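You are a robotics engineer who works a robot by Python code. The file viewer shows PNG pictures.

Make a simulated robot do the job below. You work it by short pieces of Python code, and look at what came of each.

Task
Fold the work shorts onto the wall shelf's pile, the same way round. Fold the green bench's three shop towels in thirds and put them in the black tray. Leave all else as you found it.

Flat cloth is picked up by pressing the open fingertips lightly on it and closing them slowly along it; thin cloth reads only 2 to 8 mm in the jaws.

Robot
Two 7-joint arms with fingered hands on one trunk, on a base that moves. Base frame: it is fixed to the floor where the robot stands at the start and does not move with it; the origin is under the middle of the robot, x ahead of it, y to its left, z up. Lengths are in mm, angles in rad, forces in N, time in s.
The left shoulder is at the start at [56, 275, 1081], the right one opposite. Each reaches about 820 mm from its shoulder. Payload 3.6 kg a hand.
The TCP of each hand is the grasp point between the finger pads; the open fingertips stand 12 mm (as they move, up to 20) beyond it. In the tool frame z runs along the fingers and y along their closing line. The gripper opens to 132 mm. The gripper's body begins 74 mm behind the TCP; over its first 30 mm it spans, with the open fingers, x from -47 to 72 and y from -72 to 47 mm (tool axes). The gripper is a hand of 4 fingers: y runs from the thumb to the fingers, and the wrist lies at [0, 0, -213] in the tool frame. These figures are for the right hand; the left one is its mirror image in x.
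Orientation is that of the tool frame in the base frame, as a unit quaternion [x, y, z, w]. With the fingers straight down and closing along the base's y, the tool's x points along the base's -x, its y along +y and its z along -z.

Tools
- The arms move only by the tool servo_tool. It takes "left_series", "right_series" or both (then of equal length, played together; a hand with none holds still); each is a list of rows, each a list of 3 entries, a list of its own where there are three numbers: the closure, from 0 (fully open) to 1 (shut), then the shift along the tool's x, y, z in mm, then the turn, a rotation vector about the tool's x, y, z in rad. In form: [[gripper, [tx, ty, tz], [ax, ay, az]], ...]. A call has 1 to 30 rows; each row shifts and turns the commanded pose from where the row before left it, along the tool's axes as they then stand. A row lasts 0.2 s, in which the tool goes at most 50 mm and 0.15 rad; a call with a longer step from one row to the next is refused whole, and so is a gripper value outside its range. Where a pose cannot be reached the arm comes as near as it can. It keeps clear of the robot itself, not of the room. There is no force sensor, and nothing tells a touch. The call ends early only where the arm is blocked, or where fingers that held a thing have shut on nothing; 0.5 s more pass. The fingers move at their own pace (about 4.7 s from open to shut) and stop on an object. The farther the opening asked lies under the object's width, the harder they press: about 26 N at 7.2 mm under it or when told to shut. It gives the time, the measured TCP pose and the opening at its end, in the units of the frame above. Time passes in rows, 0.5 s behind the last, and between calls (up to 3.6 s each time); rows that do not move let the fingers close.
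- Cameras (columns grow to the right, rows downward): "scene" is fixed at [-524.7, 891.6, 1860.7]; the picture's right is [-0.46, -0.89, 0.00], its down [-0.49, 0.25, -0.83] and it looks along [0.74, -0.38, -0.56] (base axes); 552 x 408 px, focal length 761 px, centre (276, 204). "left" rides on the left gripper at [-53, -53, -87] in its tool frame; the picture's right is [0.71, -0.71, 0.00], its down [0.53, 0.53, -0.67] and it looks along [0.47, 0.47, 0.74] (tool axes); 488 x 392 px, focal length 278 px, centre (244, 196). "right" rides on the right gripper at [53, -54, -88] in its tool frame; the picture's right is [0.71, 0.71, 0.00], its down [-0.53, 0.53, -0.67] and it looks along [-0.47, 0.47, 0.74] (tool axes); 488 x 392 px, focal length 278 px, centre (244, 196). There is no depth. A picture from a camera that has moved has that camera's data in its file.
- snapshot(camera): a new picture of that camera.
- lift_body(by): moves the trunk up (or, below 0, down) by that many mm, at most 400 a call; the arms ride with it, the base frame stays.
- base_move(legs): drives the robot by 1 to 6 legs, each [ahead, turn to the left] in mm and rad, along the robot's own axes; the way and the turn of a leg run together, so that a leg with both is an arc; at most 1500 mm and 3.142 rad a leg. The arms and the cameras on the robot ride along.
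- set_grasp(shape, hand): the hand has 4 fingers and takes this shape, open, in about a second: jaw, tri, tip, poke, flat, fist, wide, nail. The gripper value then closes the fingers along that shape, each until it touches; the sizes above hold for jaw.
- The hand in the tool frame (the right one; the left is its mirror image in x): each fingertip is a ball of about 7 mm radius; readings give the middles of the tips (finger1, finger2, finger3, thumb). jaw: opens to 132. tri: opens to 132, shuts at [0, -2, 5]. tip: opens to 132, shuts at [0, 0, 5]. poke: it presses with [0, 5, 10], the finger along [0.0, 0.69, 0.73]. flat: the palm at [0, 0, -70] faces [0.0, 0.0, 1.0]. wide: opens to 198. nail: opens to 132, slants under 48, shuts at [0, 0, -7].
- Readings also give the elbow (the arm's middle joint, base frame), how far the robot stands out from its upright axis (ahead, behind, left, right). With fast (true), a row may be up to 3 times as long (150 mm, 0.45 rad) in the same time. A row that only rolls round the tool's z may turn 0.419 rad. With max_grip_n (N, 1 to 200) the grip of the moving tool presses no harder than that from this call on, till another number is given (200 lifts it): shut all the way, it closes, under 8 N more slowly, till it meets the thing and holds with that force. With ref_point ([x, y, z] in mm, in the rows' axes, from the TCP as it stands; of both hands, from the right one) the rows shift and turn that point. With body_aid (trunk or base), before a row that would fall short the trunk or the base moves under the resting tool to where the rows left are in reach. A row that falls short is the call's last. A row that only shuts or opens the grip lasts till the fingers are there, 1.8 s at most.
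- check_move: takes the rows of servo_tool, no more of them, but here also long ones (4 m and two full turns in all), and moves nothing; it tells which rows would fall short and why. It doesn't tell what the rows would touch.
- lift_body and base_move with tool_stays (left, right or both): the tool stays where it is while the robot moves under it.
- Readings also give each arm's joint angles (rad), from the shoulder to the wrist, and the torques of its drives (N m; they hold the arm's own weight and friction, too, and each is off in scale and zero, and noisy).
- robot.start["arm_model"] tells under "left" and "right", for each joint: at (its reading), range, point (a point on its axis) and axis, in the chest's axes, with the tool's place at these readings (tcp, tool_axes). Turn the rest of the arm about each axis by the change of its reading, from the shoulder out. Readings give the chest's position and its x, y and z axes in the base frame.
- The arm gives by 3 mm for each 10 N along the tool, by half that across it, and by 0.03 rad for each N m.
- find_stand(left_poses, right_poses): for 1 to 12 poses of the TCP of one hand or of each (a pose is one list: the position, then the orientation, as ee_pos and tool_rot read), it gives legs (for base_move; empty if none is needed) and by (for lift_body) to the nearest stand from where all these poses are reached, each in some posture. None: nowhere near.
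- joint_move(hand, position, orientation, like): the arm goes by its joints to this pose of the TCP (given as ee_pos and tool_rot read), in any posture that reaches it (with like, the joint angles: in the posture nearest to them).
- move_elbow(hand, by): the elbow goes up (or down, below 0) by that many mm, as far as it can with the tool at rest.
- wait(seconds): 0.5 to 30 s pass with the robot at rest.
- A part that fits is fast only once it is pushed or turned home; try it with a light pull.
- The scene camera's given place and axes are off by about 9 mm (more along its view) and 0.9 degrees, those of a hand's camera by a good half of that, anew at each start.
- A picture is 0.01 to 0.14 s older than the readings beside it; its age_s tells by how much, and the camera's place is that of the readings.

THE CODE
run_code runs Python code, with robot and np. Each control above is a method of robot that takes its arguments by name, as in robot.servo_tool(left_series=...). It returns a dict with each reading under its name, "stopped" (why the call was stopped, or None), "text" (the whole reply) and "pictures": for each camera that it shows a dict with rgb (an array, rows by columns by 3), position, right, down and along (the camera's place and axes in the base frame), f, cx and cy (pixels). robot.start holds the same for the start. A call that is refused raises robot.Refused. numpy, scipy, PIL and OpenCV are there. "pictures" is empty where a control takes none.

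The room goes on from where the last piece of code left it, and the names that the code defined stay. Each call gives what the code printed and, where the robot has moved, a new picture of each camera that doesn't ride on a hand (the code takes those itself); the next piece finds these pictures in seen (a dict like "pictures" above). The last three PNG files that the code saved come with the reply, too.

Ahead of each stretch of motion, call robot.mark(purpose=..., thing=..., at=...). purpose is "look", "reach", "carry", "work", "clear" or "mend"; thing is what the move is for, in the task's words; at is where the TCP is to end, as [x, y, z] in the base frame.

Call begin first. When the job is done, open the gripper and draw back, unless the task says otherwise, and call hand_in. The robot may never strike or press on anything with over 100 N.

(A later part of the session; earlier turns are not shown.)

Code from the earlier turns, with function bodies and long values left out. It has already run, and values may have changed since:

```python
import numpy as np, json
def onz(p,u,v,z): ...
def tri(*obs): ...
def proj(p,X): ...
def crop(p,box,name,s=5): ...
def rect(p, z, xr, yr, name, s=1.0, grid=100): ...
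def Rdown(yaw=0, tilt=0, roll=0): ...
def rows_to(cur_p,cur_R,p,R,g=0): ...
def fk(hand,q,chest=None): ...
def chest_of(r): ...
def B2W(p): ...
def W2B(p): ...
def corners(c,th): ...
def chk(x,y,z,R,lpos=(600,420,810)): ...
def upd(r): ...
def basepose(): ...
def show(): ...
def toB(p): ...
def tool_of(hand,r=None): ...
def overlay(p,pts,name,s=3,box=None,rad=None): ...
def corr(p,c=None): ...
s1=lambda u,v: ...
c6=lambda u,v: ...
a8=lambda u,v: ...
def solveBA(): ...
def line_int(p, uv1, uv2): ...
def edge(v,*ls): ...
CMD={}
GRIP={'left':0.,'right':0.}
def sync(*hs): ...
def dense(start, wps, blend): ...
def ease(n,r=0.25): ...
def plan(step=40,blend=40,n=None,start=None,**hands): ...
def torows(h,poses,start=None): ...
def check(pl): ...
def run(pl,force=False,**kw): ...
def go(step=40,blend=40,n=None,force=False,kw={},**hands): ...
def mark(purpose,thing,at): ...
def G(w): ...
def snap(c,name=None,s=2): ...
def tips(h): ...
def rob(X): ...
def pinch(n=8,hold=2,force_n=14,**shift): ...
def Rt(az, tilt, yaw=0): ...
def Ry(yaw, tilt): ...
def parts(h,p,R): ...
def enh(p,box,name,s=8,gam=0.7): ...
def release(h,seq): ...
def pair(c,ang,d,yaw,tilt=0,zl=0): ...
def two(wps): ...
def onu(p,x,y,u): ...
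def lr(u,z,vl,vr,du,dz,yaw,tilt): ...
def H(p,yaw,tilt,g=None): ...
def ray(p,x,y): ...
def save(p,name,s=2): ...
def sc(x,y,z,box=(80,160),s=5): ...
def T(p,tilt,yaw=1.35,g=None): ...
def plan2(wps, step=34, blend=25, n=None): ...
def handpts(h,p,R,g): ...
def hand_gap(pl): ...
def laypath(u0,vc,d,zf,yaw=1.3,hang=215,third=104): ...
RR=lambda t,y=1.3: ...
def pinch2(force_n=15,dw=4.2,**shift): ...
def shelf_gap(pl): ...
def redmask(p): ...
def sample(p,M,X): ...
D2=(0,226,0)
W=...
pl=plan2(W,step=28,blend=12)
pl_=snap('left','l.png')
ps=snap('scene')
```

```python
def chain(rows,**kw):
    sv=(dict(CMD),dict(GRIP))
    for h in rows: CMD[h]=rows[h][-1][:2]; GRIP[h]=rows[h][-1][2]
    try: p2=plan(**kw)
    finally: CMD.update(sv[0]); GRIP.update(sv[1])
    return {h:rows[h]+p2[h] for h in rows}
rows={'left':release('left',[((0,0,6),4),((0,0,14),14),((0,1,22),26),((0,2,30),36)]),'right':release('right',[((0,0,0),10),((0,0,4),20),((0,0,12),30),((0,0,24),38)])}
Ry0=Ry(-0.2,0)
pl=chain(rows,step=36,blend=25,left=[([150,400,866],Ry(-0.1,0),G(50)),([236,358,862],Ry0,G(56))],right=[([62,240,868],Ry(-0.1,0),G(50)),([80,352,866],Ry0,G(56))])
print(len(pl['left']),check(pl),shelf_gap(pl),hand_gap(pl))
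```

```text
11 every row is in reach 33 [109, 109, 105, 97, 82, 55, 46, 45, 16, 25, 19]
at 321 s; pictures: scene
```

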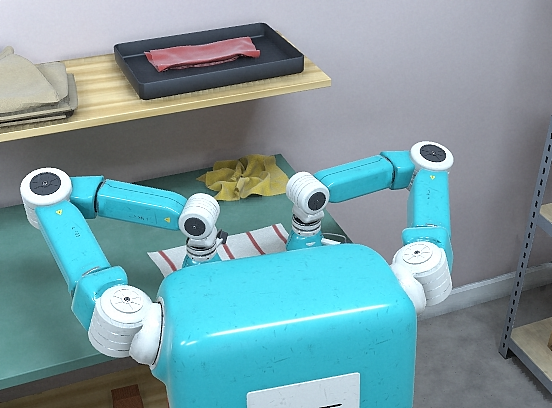

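```python
mark('reach','white shop towel',[158,355,864])
run(pl)
pl_=snap('left','l.png'); pr_=snap('right')
rect(pl_,799,(0,320),(240,500),'a.png',3,20)
rect(pr_,799,(0,320),(240,500),'b.png',3,20)
```

```text
left at [235.3 357.  860.2] err [-0.7 -1.  -1.8] rot 0.006 w 54.3
right at [ 81.9 352.2 865.5] err [ 1.9  0.2 -0.5] rot 0.006 w 55.7
at 325 s; pictures: scene, l.png, a.png, b.png
```

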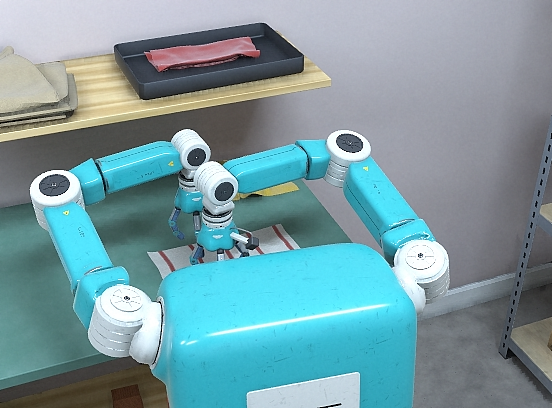

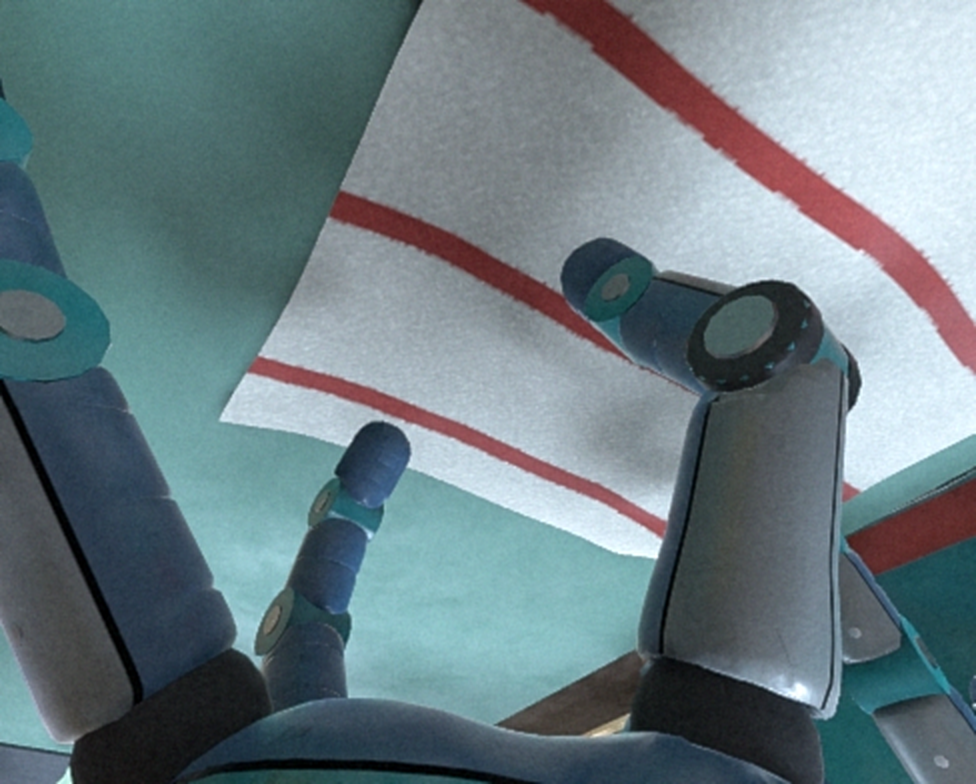

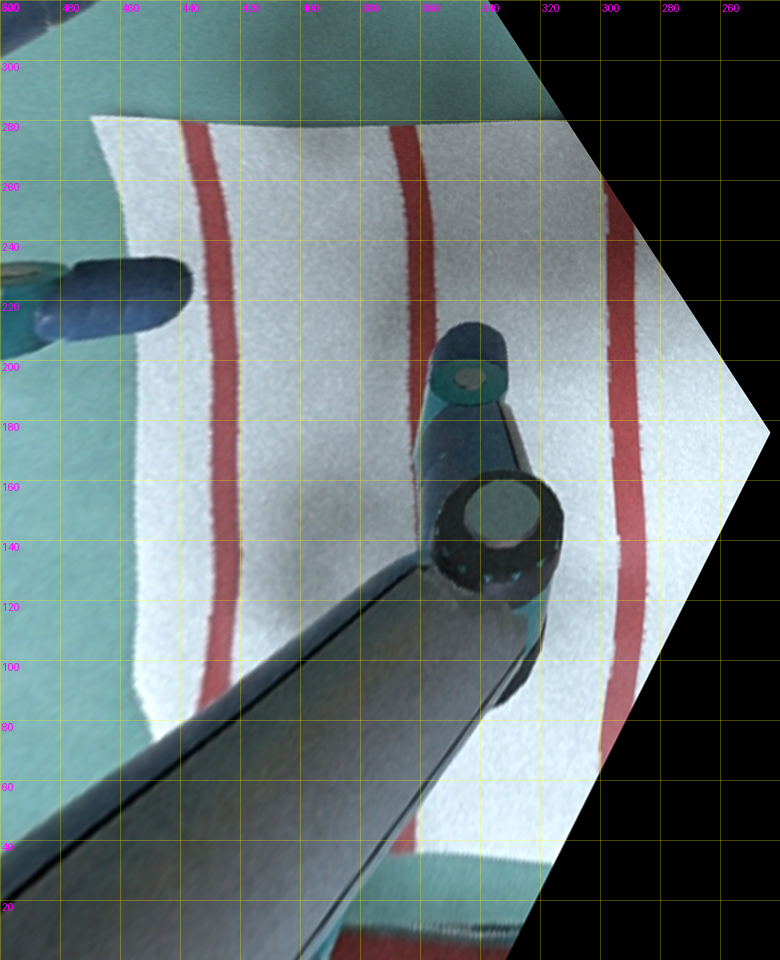

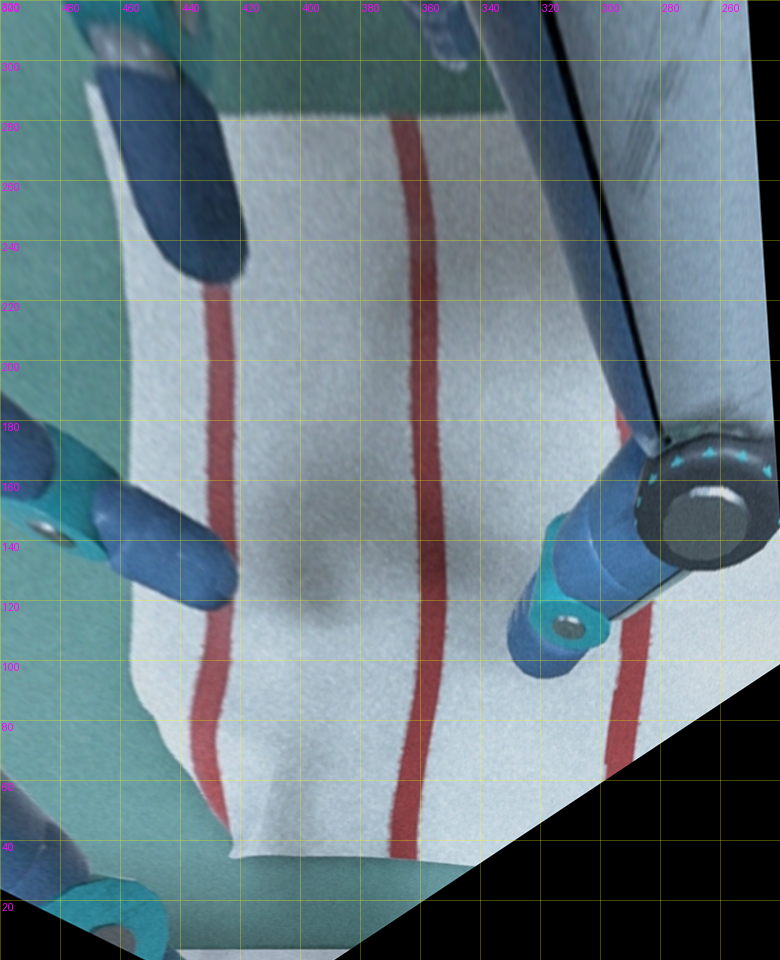

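```python
go(step=22,left=[([237,353,807],Ry0,G(56))],right=[([77.5,352,809.5],Ry0,G(56))])
pinch2(left=[0,0,1.0],right=[0,0,1.0])
pl_=snap('left','l.png'); pr_=snap('right','r.png')
```

```text
left at [235.9 352.4 809.5] err [-1.1 -0.6  2.5] rot 0.003 w 55.7
right at [ 79.2 352.7 813. ] err [1.7 0.7 3.5] rot 0.002 w 56.8
left at [236.3 352.5 807.3] err [-0.7 -0.5 -0.7] rot 0.004 w 8.4
right at [ 79.2 352.1 810.8] err [1.7 0.1 0.3] rot 0.005 w 12.9
at 335 s; pictures: scene, l.png, r.png
```

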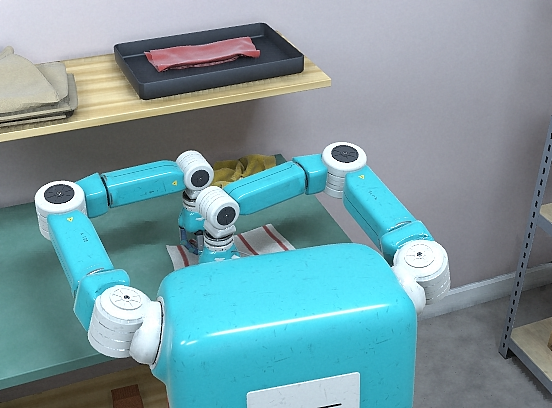

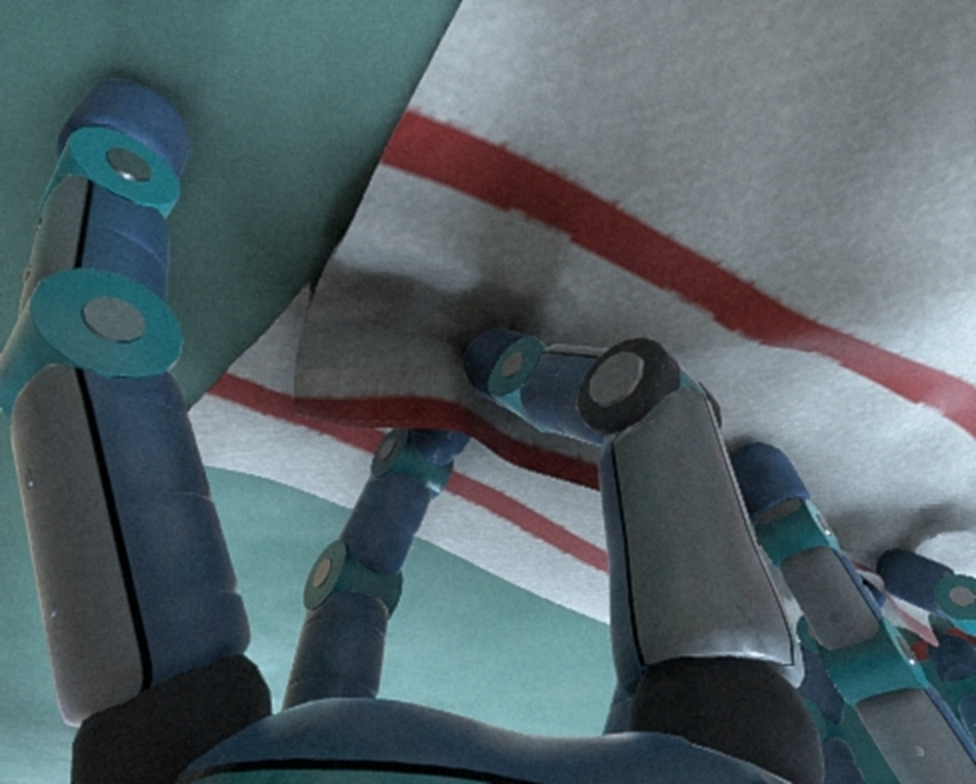

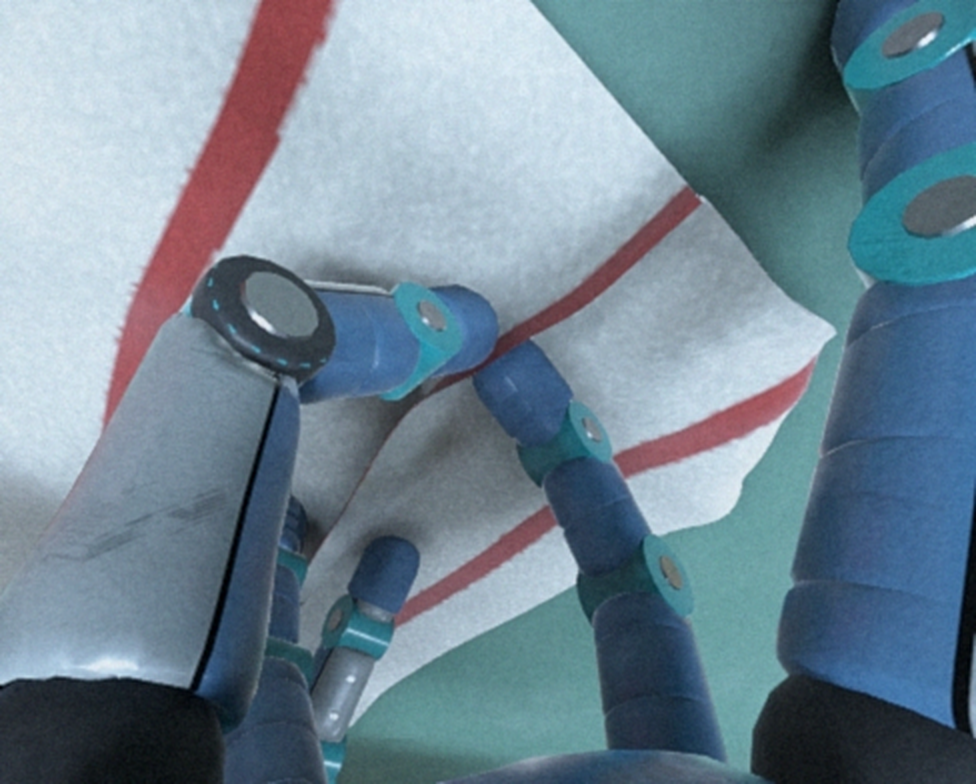

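```python
def dv(a,d=157,dz=0): return (d*np.cos(a),d*np.sin(a),dz)
W=[((152,350,860),dv(0.12,dz=-8),Rt(0,0.05,-0.12),None,None),((135,335,950),dv(0.75,dz=-10),Rt(0,0.15,0.5),None,None),((130,295,1050),dv(np.pi/2,dz=-10),Rt(0,0.3,1.3),None,None)]
pl=plan2(W,step=40); print(len(pl['left']),check(pl),shelf_gap(pl),hand_gap(pl))
mark('carry','white shop towel',[130,295,1050])
run(pl)
pl_=snap('left','l.png'); pr_=snap('right','r.png'); ps=snap('scene'); crop(ps,(110,100,330,280),'c2.png',5)
```

```text
16 every row is in reach 44 [15, 17, 18, 19, 20, 21, 22, 22, 22, 23, 25, 27, 28, 28, 27, 26]
left at [ 130.   375.  1043.9] err [-0.   1.5 -1.1] rot 0.006 w 8.1
right at [ 132.   216.9 1054.8] err [ 2.   0.4 -0.2] rot 0.006 w 12.6
at 343 s; pictures: scene, l.png, r.png, c2.png
```

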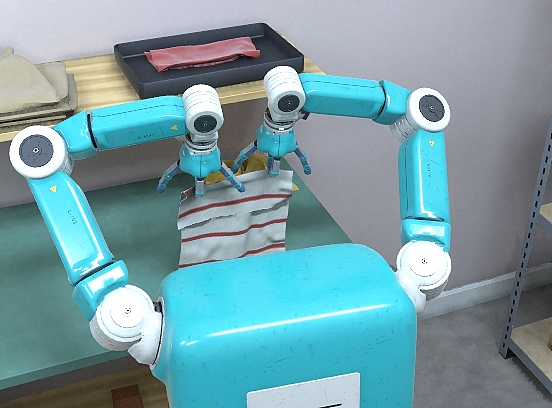

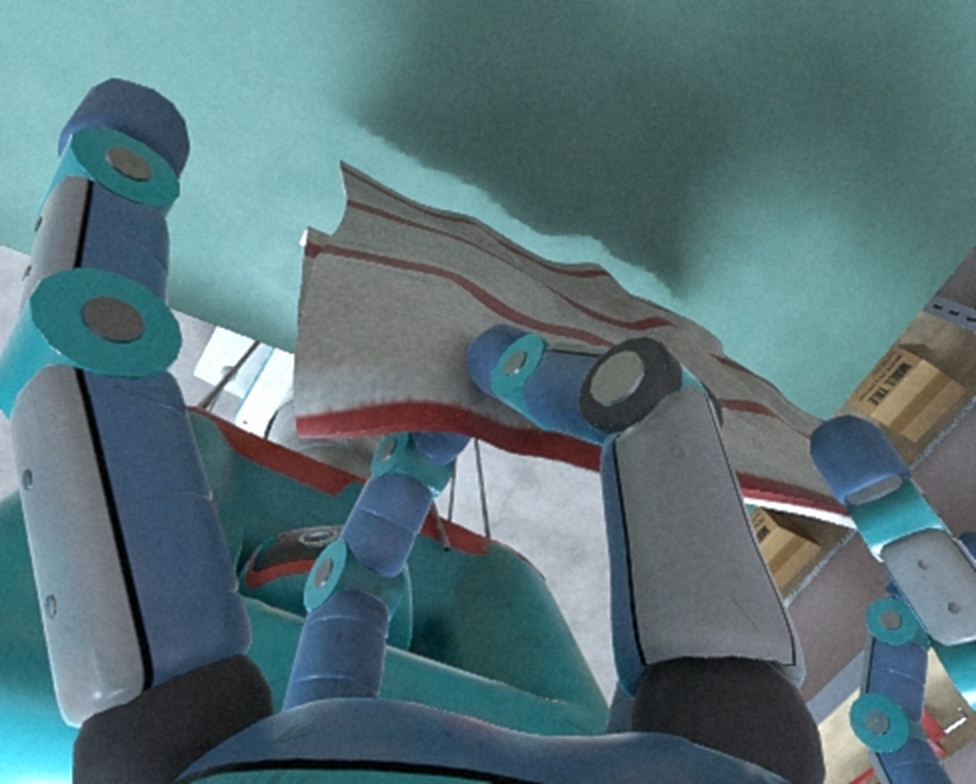

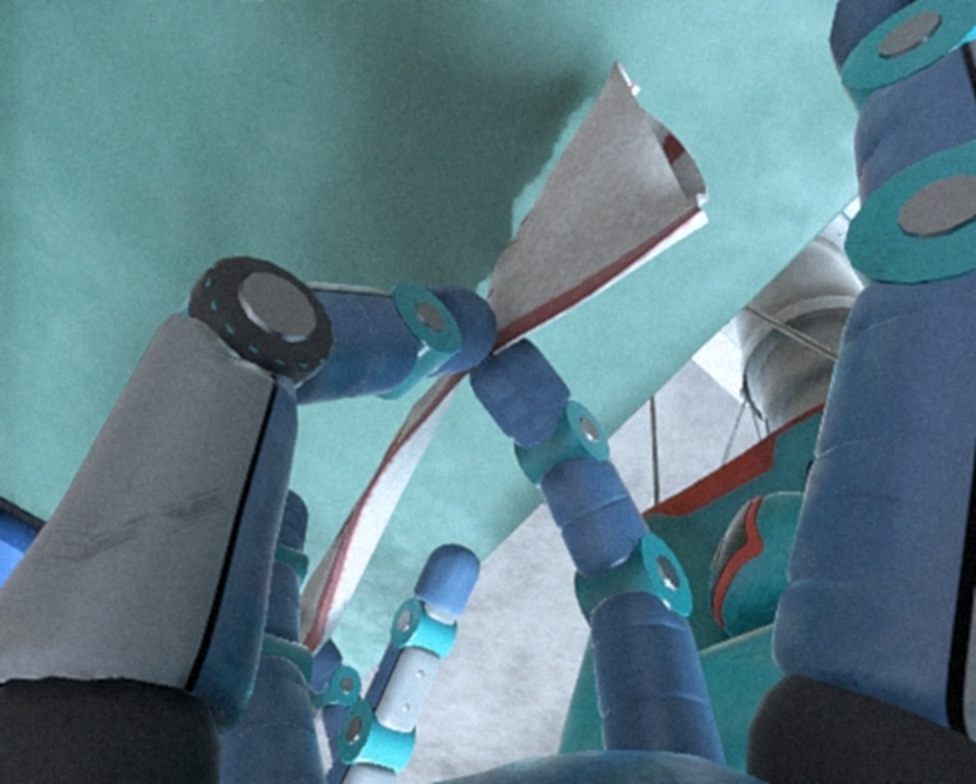

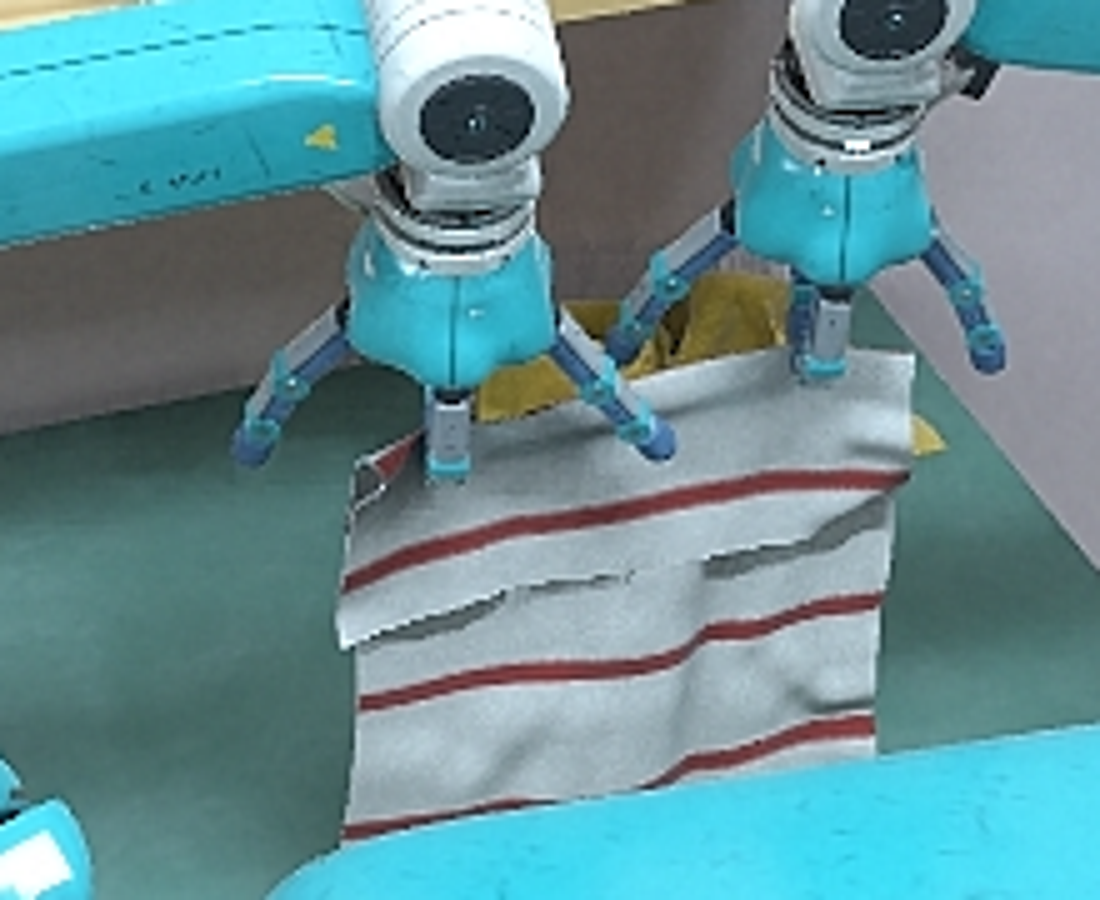

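```python
crop(ps,(255,160,310,230),'a.png',14)
crop(pr_,(270,15,380,130),'b.png',8)
print('flap bl',onu(ps,110+343/5,100+650/5,125).round(),'mid',onu(ps,110+600/5,100+575/5,125).round(),'r',onu(ps,110+800/5,100+540/5,125).round(),onu(ps,110+910/5,100+480/5,125).round())
print('top',onu(ps,110+357/5,100+460/5,125).round(),onu(ps,110+700/5,100+362/5,128).round(),onu(ps,110+915/5,100+355/5,130).round())
for x,y in [(362,703),(600,668),(878,600),(345,832),(873,725)]: print(onu(ps,110+x/5,100+y/5,135).round())
for z in (820,835,850): print(onz(pl_,341/2,161/2,z).round(),onz(pl_,600/2,265/2,z).round())
```

```text
flap bl [125. 424. 958.] mid [125. 314. 967.] r [125. 224. 963.] [125. 174. 981.]
top [ 125.  412. 1047.] [ 128.  267. 1059.] [ 130.  171. 1040.]
[135. 416. 922.]
[135. 312. 912.]
[135. 184. 915.]
[135. 428. 857.]
[135. 186. 847.]
[135. 429. 820.] [151. 267. 820.]
[137. 428. 835.] [152. 274. 835.]
[139. 427. 850.] [153. 280. 850.]
at 343 s; pictures: a.png, b.png
```

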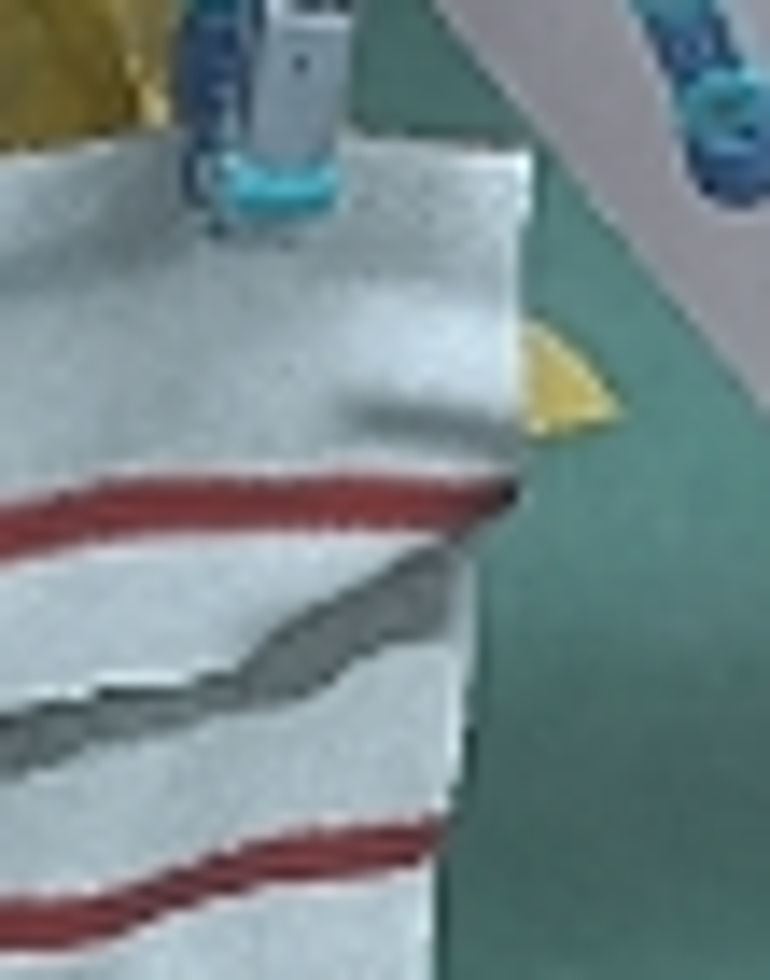

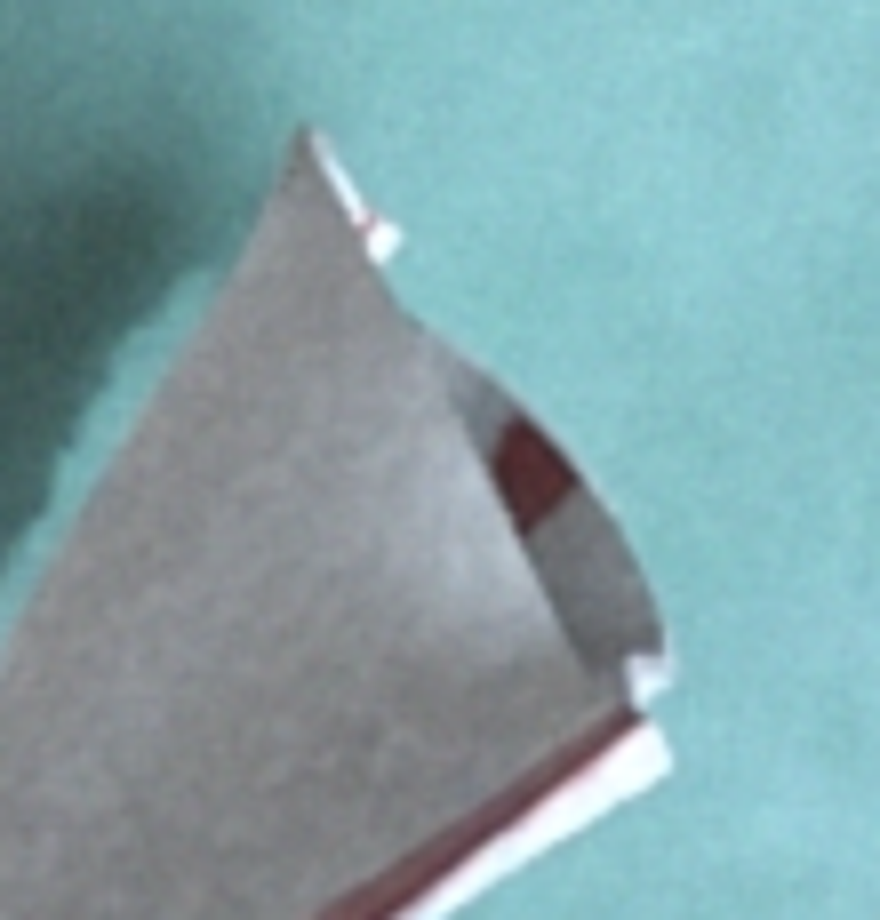

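```python
mark('carry','white shop towel',[345,251,1398])
r=upd(robot.lift_body(by=385)); print(r['stopped']); sync()
D3=(0,158,-10)
pl=plan2([((300,251,1440),D3,RR(0.45),None,None),((348,251,1428),D3,RR(0.55),None,None),((345,251,1400),D3,RR(0.55),None,None)],step=34,blend=15); print(len(pl['left']),hand_gap(pl))
run(pl)
pl_=snap('left','l.png'); pr_=snap('right'); ps=snap('scene')
rect(pl_,1175,(280,600),(40,460),'a.png',2.2,20)
rect(pr_,1175,(280,600),(40,460),'b.png',2.2,20)
print(pl_['position'].round(),pr_['position'].round())
```

```text
None
10 [28, 28, 28, 28, 28, 28, 28, 29, 29, 29]
left at [ 344.7  330.7 1395.1] err [-0.3  0.7  0.1] rot 0.003 w 8.1
right at [ 344.7  171.4 1406.4] err [-0.3 -0.6  1.4] rot 0.006 w 12.6
[ 358.  367. 1509.] [ 330.  116. 1493.]
at 352 s; pictures: scene, l.png, a.png, b.png
```

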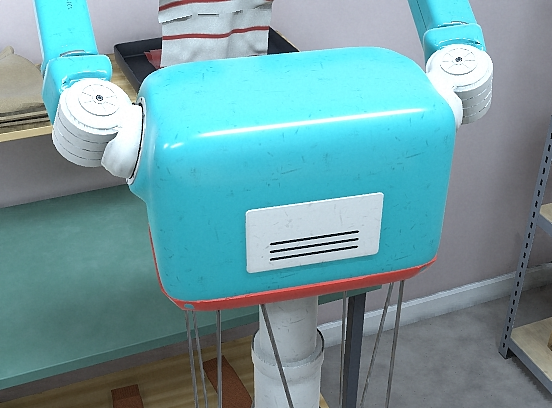

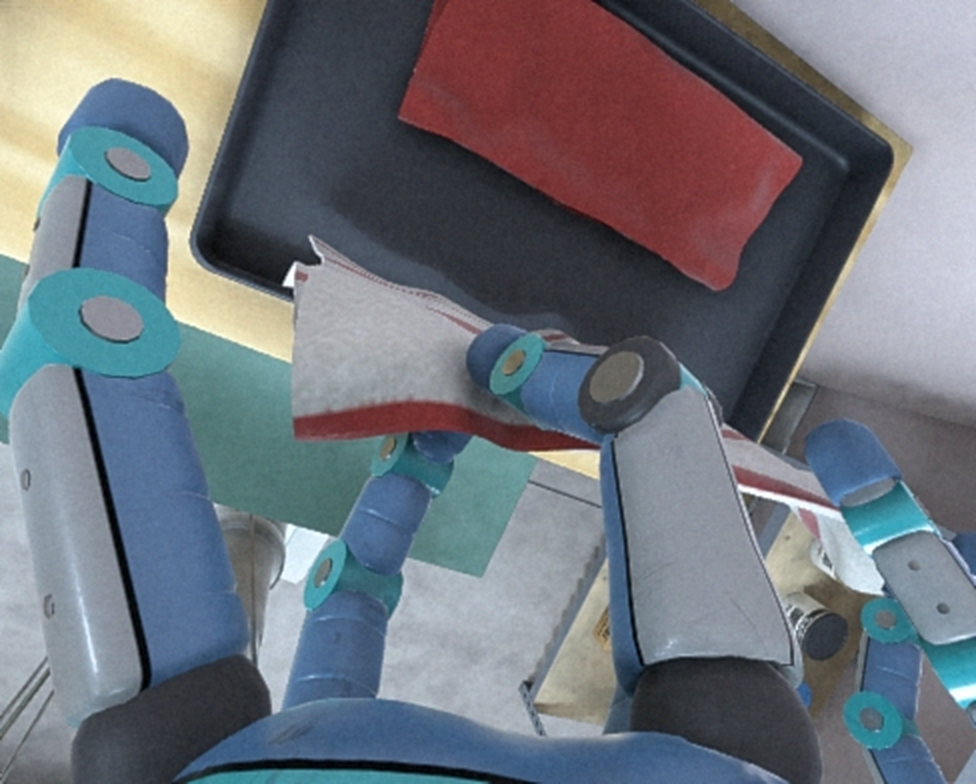

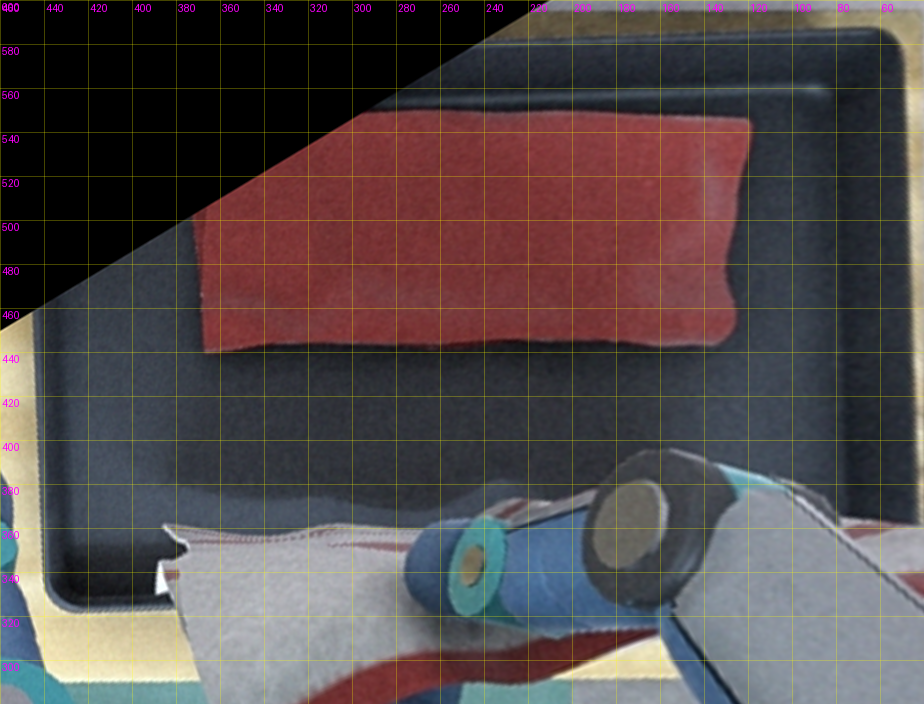

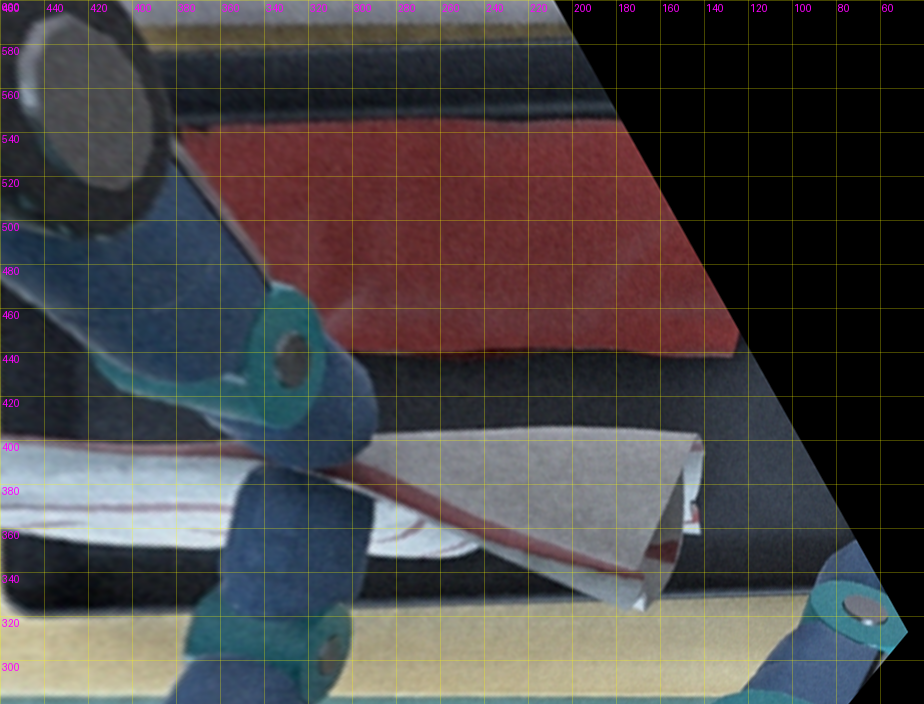

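```python
D4=(0,158,-4)
mark('work','white shop towel',[430,250,1256])
pl=plan2([((322,250,1386),D4,RR(0.55),None,None),((436,250,1272),D4,RR(0.75),None,None),((429,250,1254),D4,RR(0.75),None,None)],step=20,blend=8); print(len(pl['left']),hand_gap(pl))
run(pl)
pl_=snap('left','l.png'); pr_=snap('right','r.png'); ps=snap('scene')
rect(pl_,1165,(280,520),(40,460),'a.png',2.2,20)
```

```text
13 [28, 27, 26, 26, 26, 26, 26, 26, 26, 26, 26, 26, 26]
left at [ 428.5  329.6 1252.1] err [-0.5  0.6  0.1] rot 0.011 w 8.1
right at [ 428.9  170.2 1257.9] err [-0.1 -0.8  1.9] rot 0.004 w 12.6
at 355 s; pictures: scene, l.png, r.png, a.png
```

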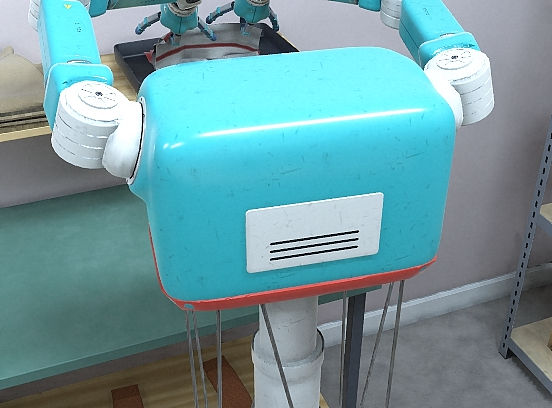

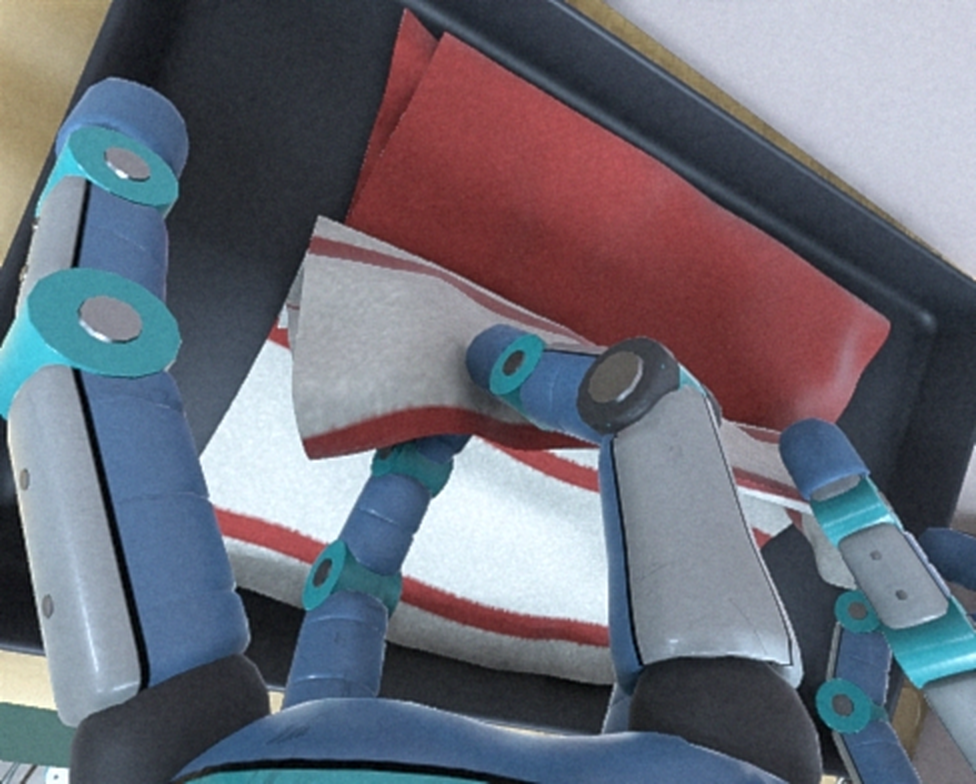

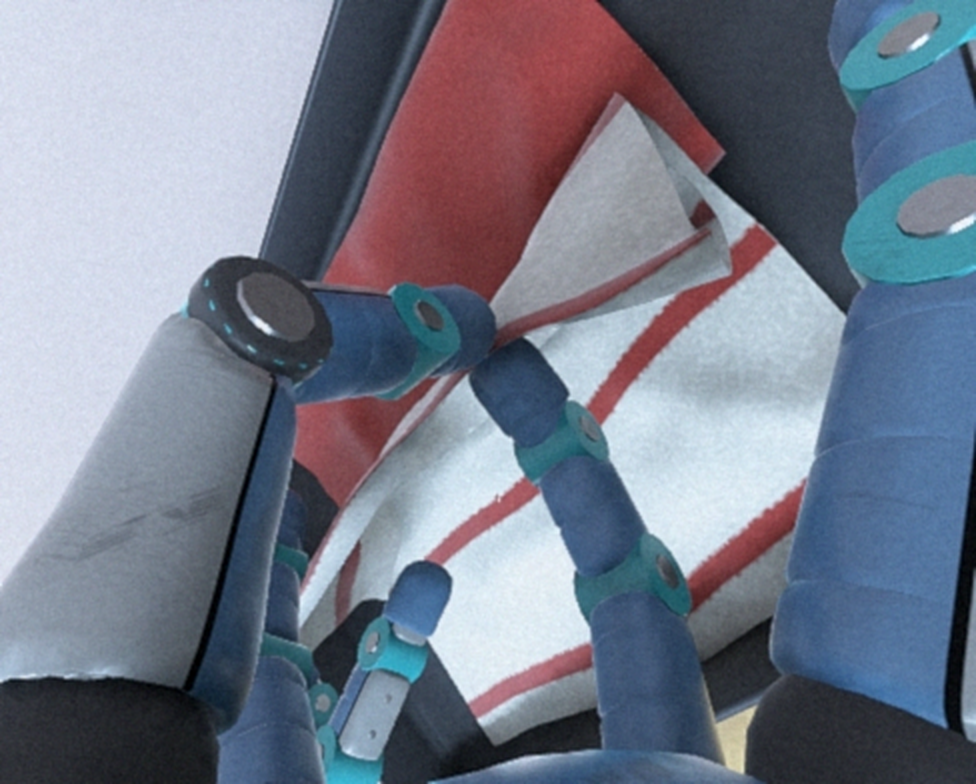

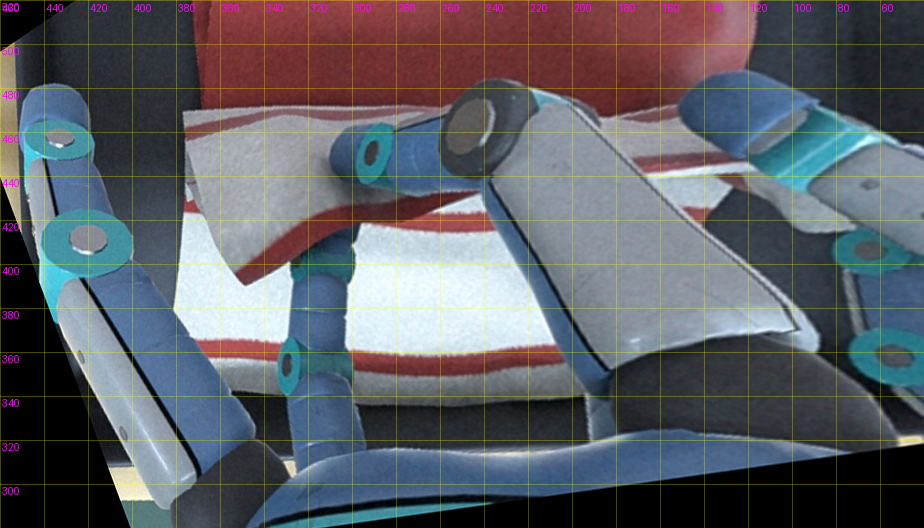

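```python
mark('work','white shop towel',[364,258,1218])
pl=plan2([((364,258,1218),(12,158,-3),Ry(1.3,0.62),None,None)],step=16,blend=8); print(len(pl['left']),hand_gap(pl))
def rim_gap(pl):
    m=1e9
    for h in pl:
        for x in pl[h]:
            P,rad=handpts(h,*x); m=min(m,(np.hypot(np.maximum(np.abs(P[:,0]-326)-4,0),np.maximum(P[:,2]-1198,0))-rad).min())
    return round(m)
print(rim_gap(pl))
run(pl)
pl_=snap('left','l.png'); pr_=snap('right','r.png'); ps=snap('scene')
rect(pl_,1170,(280,520),(40,460),'a.png',2.2,20)
```

```text
7 [25, 22, 19, 16, 13, 10, 9]
11
left at [ 369.7  336.9 1217.2] err [-0.3 -0.1  0.7] rot 0.005 w 8.1
right at [ 357.9  178.1 1221.3] err [-0.1 -0.9  1.8] rot 0.005 w 12.6
at 357 s; pictures: scene, l.png, r.png, a.png
```

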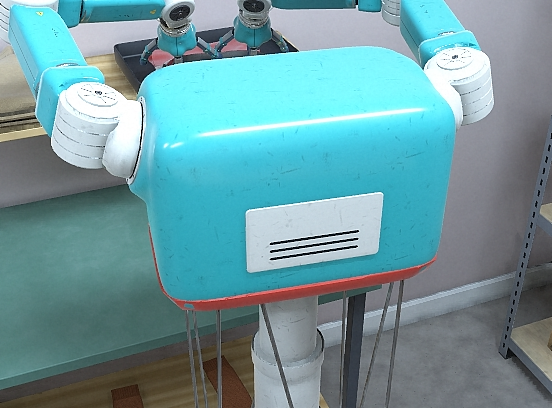

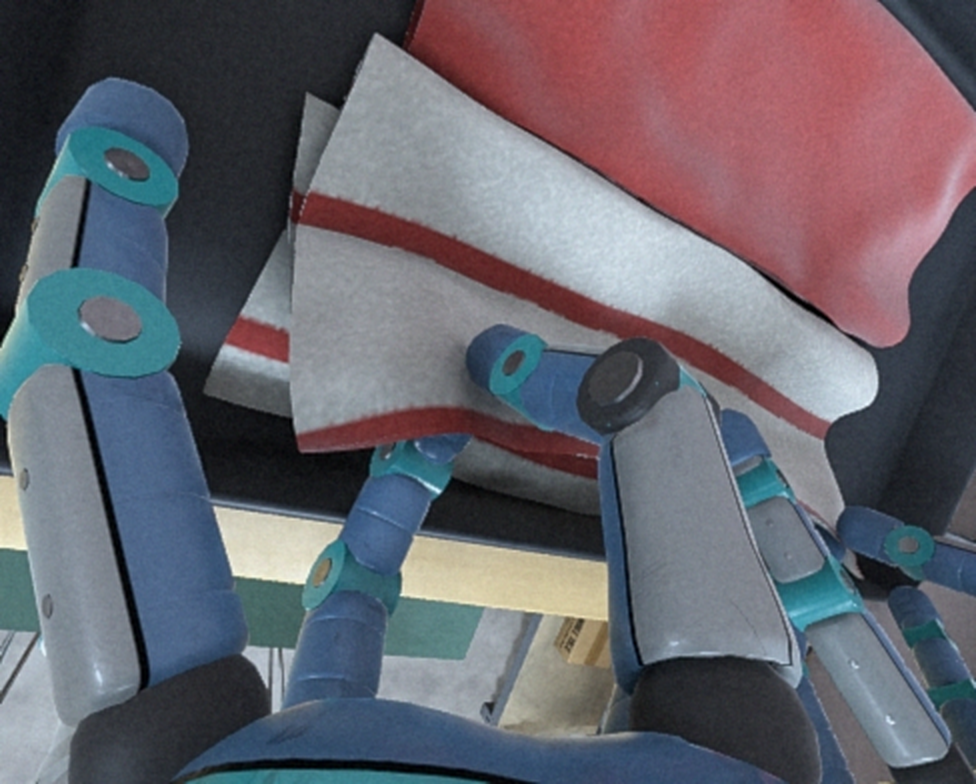

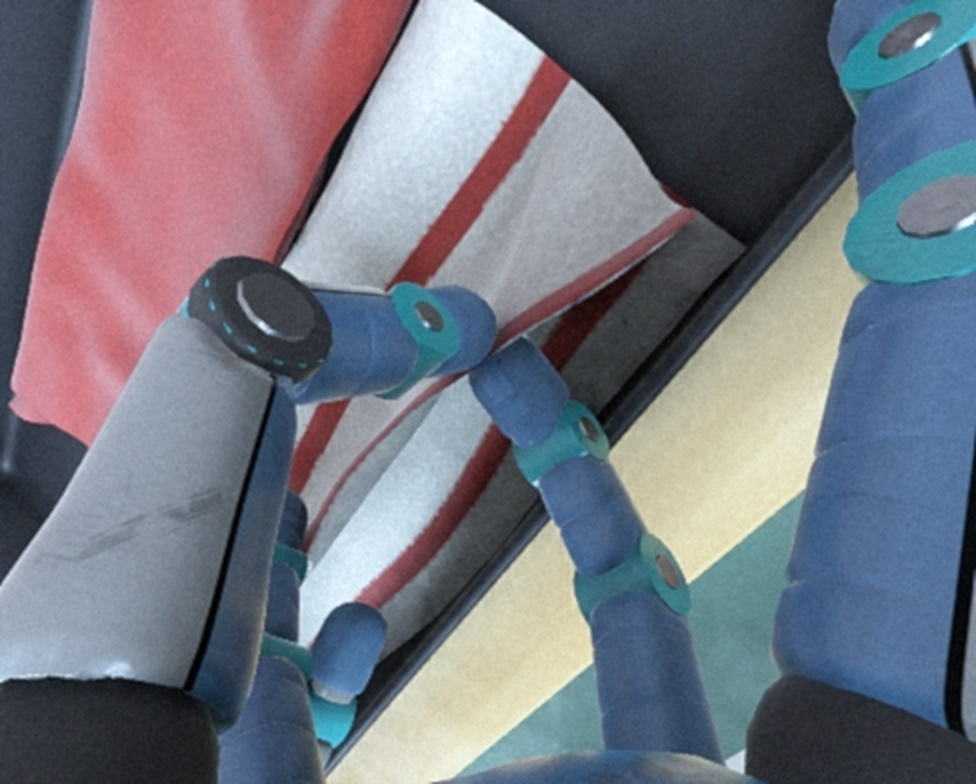

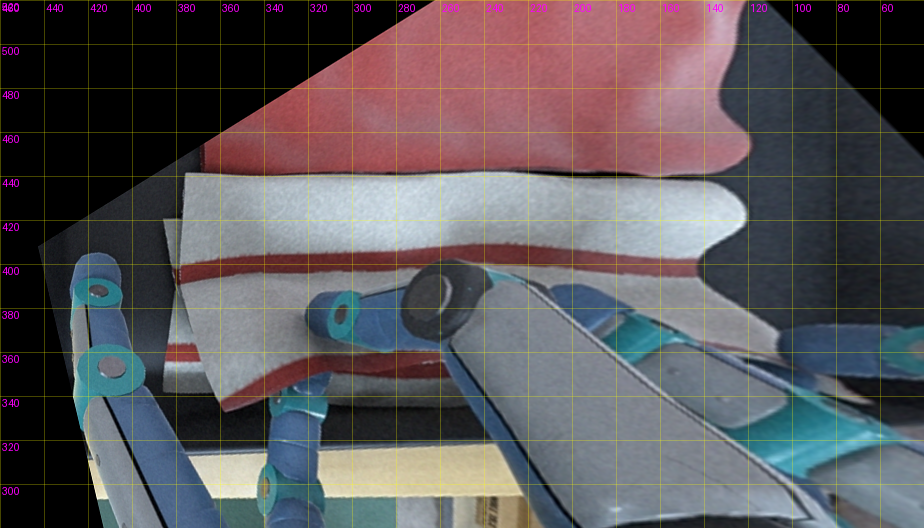

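```python
mark('clear','white shop towel',[320,258,1262])
rows={h:release(h,[((5,0,-1),6),((6,0,0),16),((4,0,2),26),((-4,0,6),32),((-16,0,13),36),((-30,0,24),40),((-42,0,42),44)]) for h in ('left','right')}
print(hand_gap(rows),rim_gap(rows)); run(rows)
pl_=snap('left','l.png'); pr_=snap('right','r.png')
rect(pl_,1172,(280,600),(40,460),'a.png',2.2,20)
```

```text
[9, 9, 9, 9, 9, 9, 9] 4
left at [ 327.8  337.9 1258.7] err [-0.2  0.9  0.2] rot 0.005 w 43.7
right at [ 315.9  177.9 1263. ] err [-0.1 -1.1  1.5] rot 0.005 w 43.7
at 359 s; pictures: scene, l.png, r.png, a.png
```

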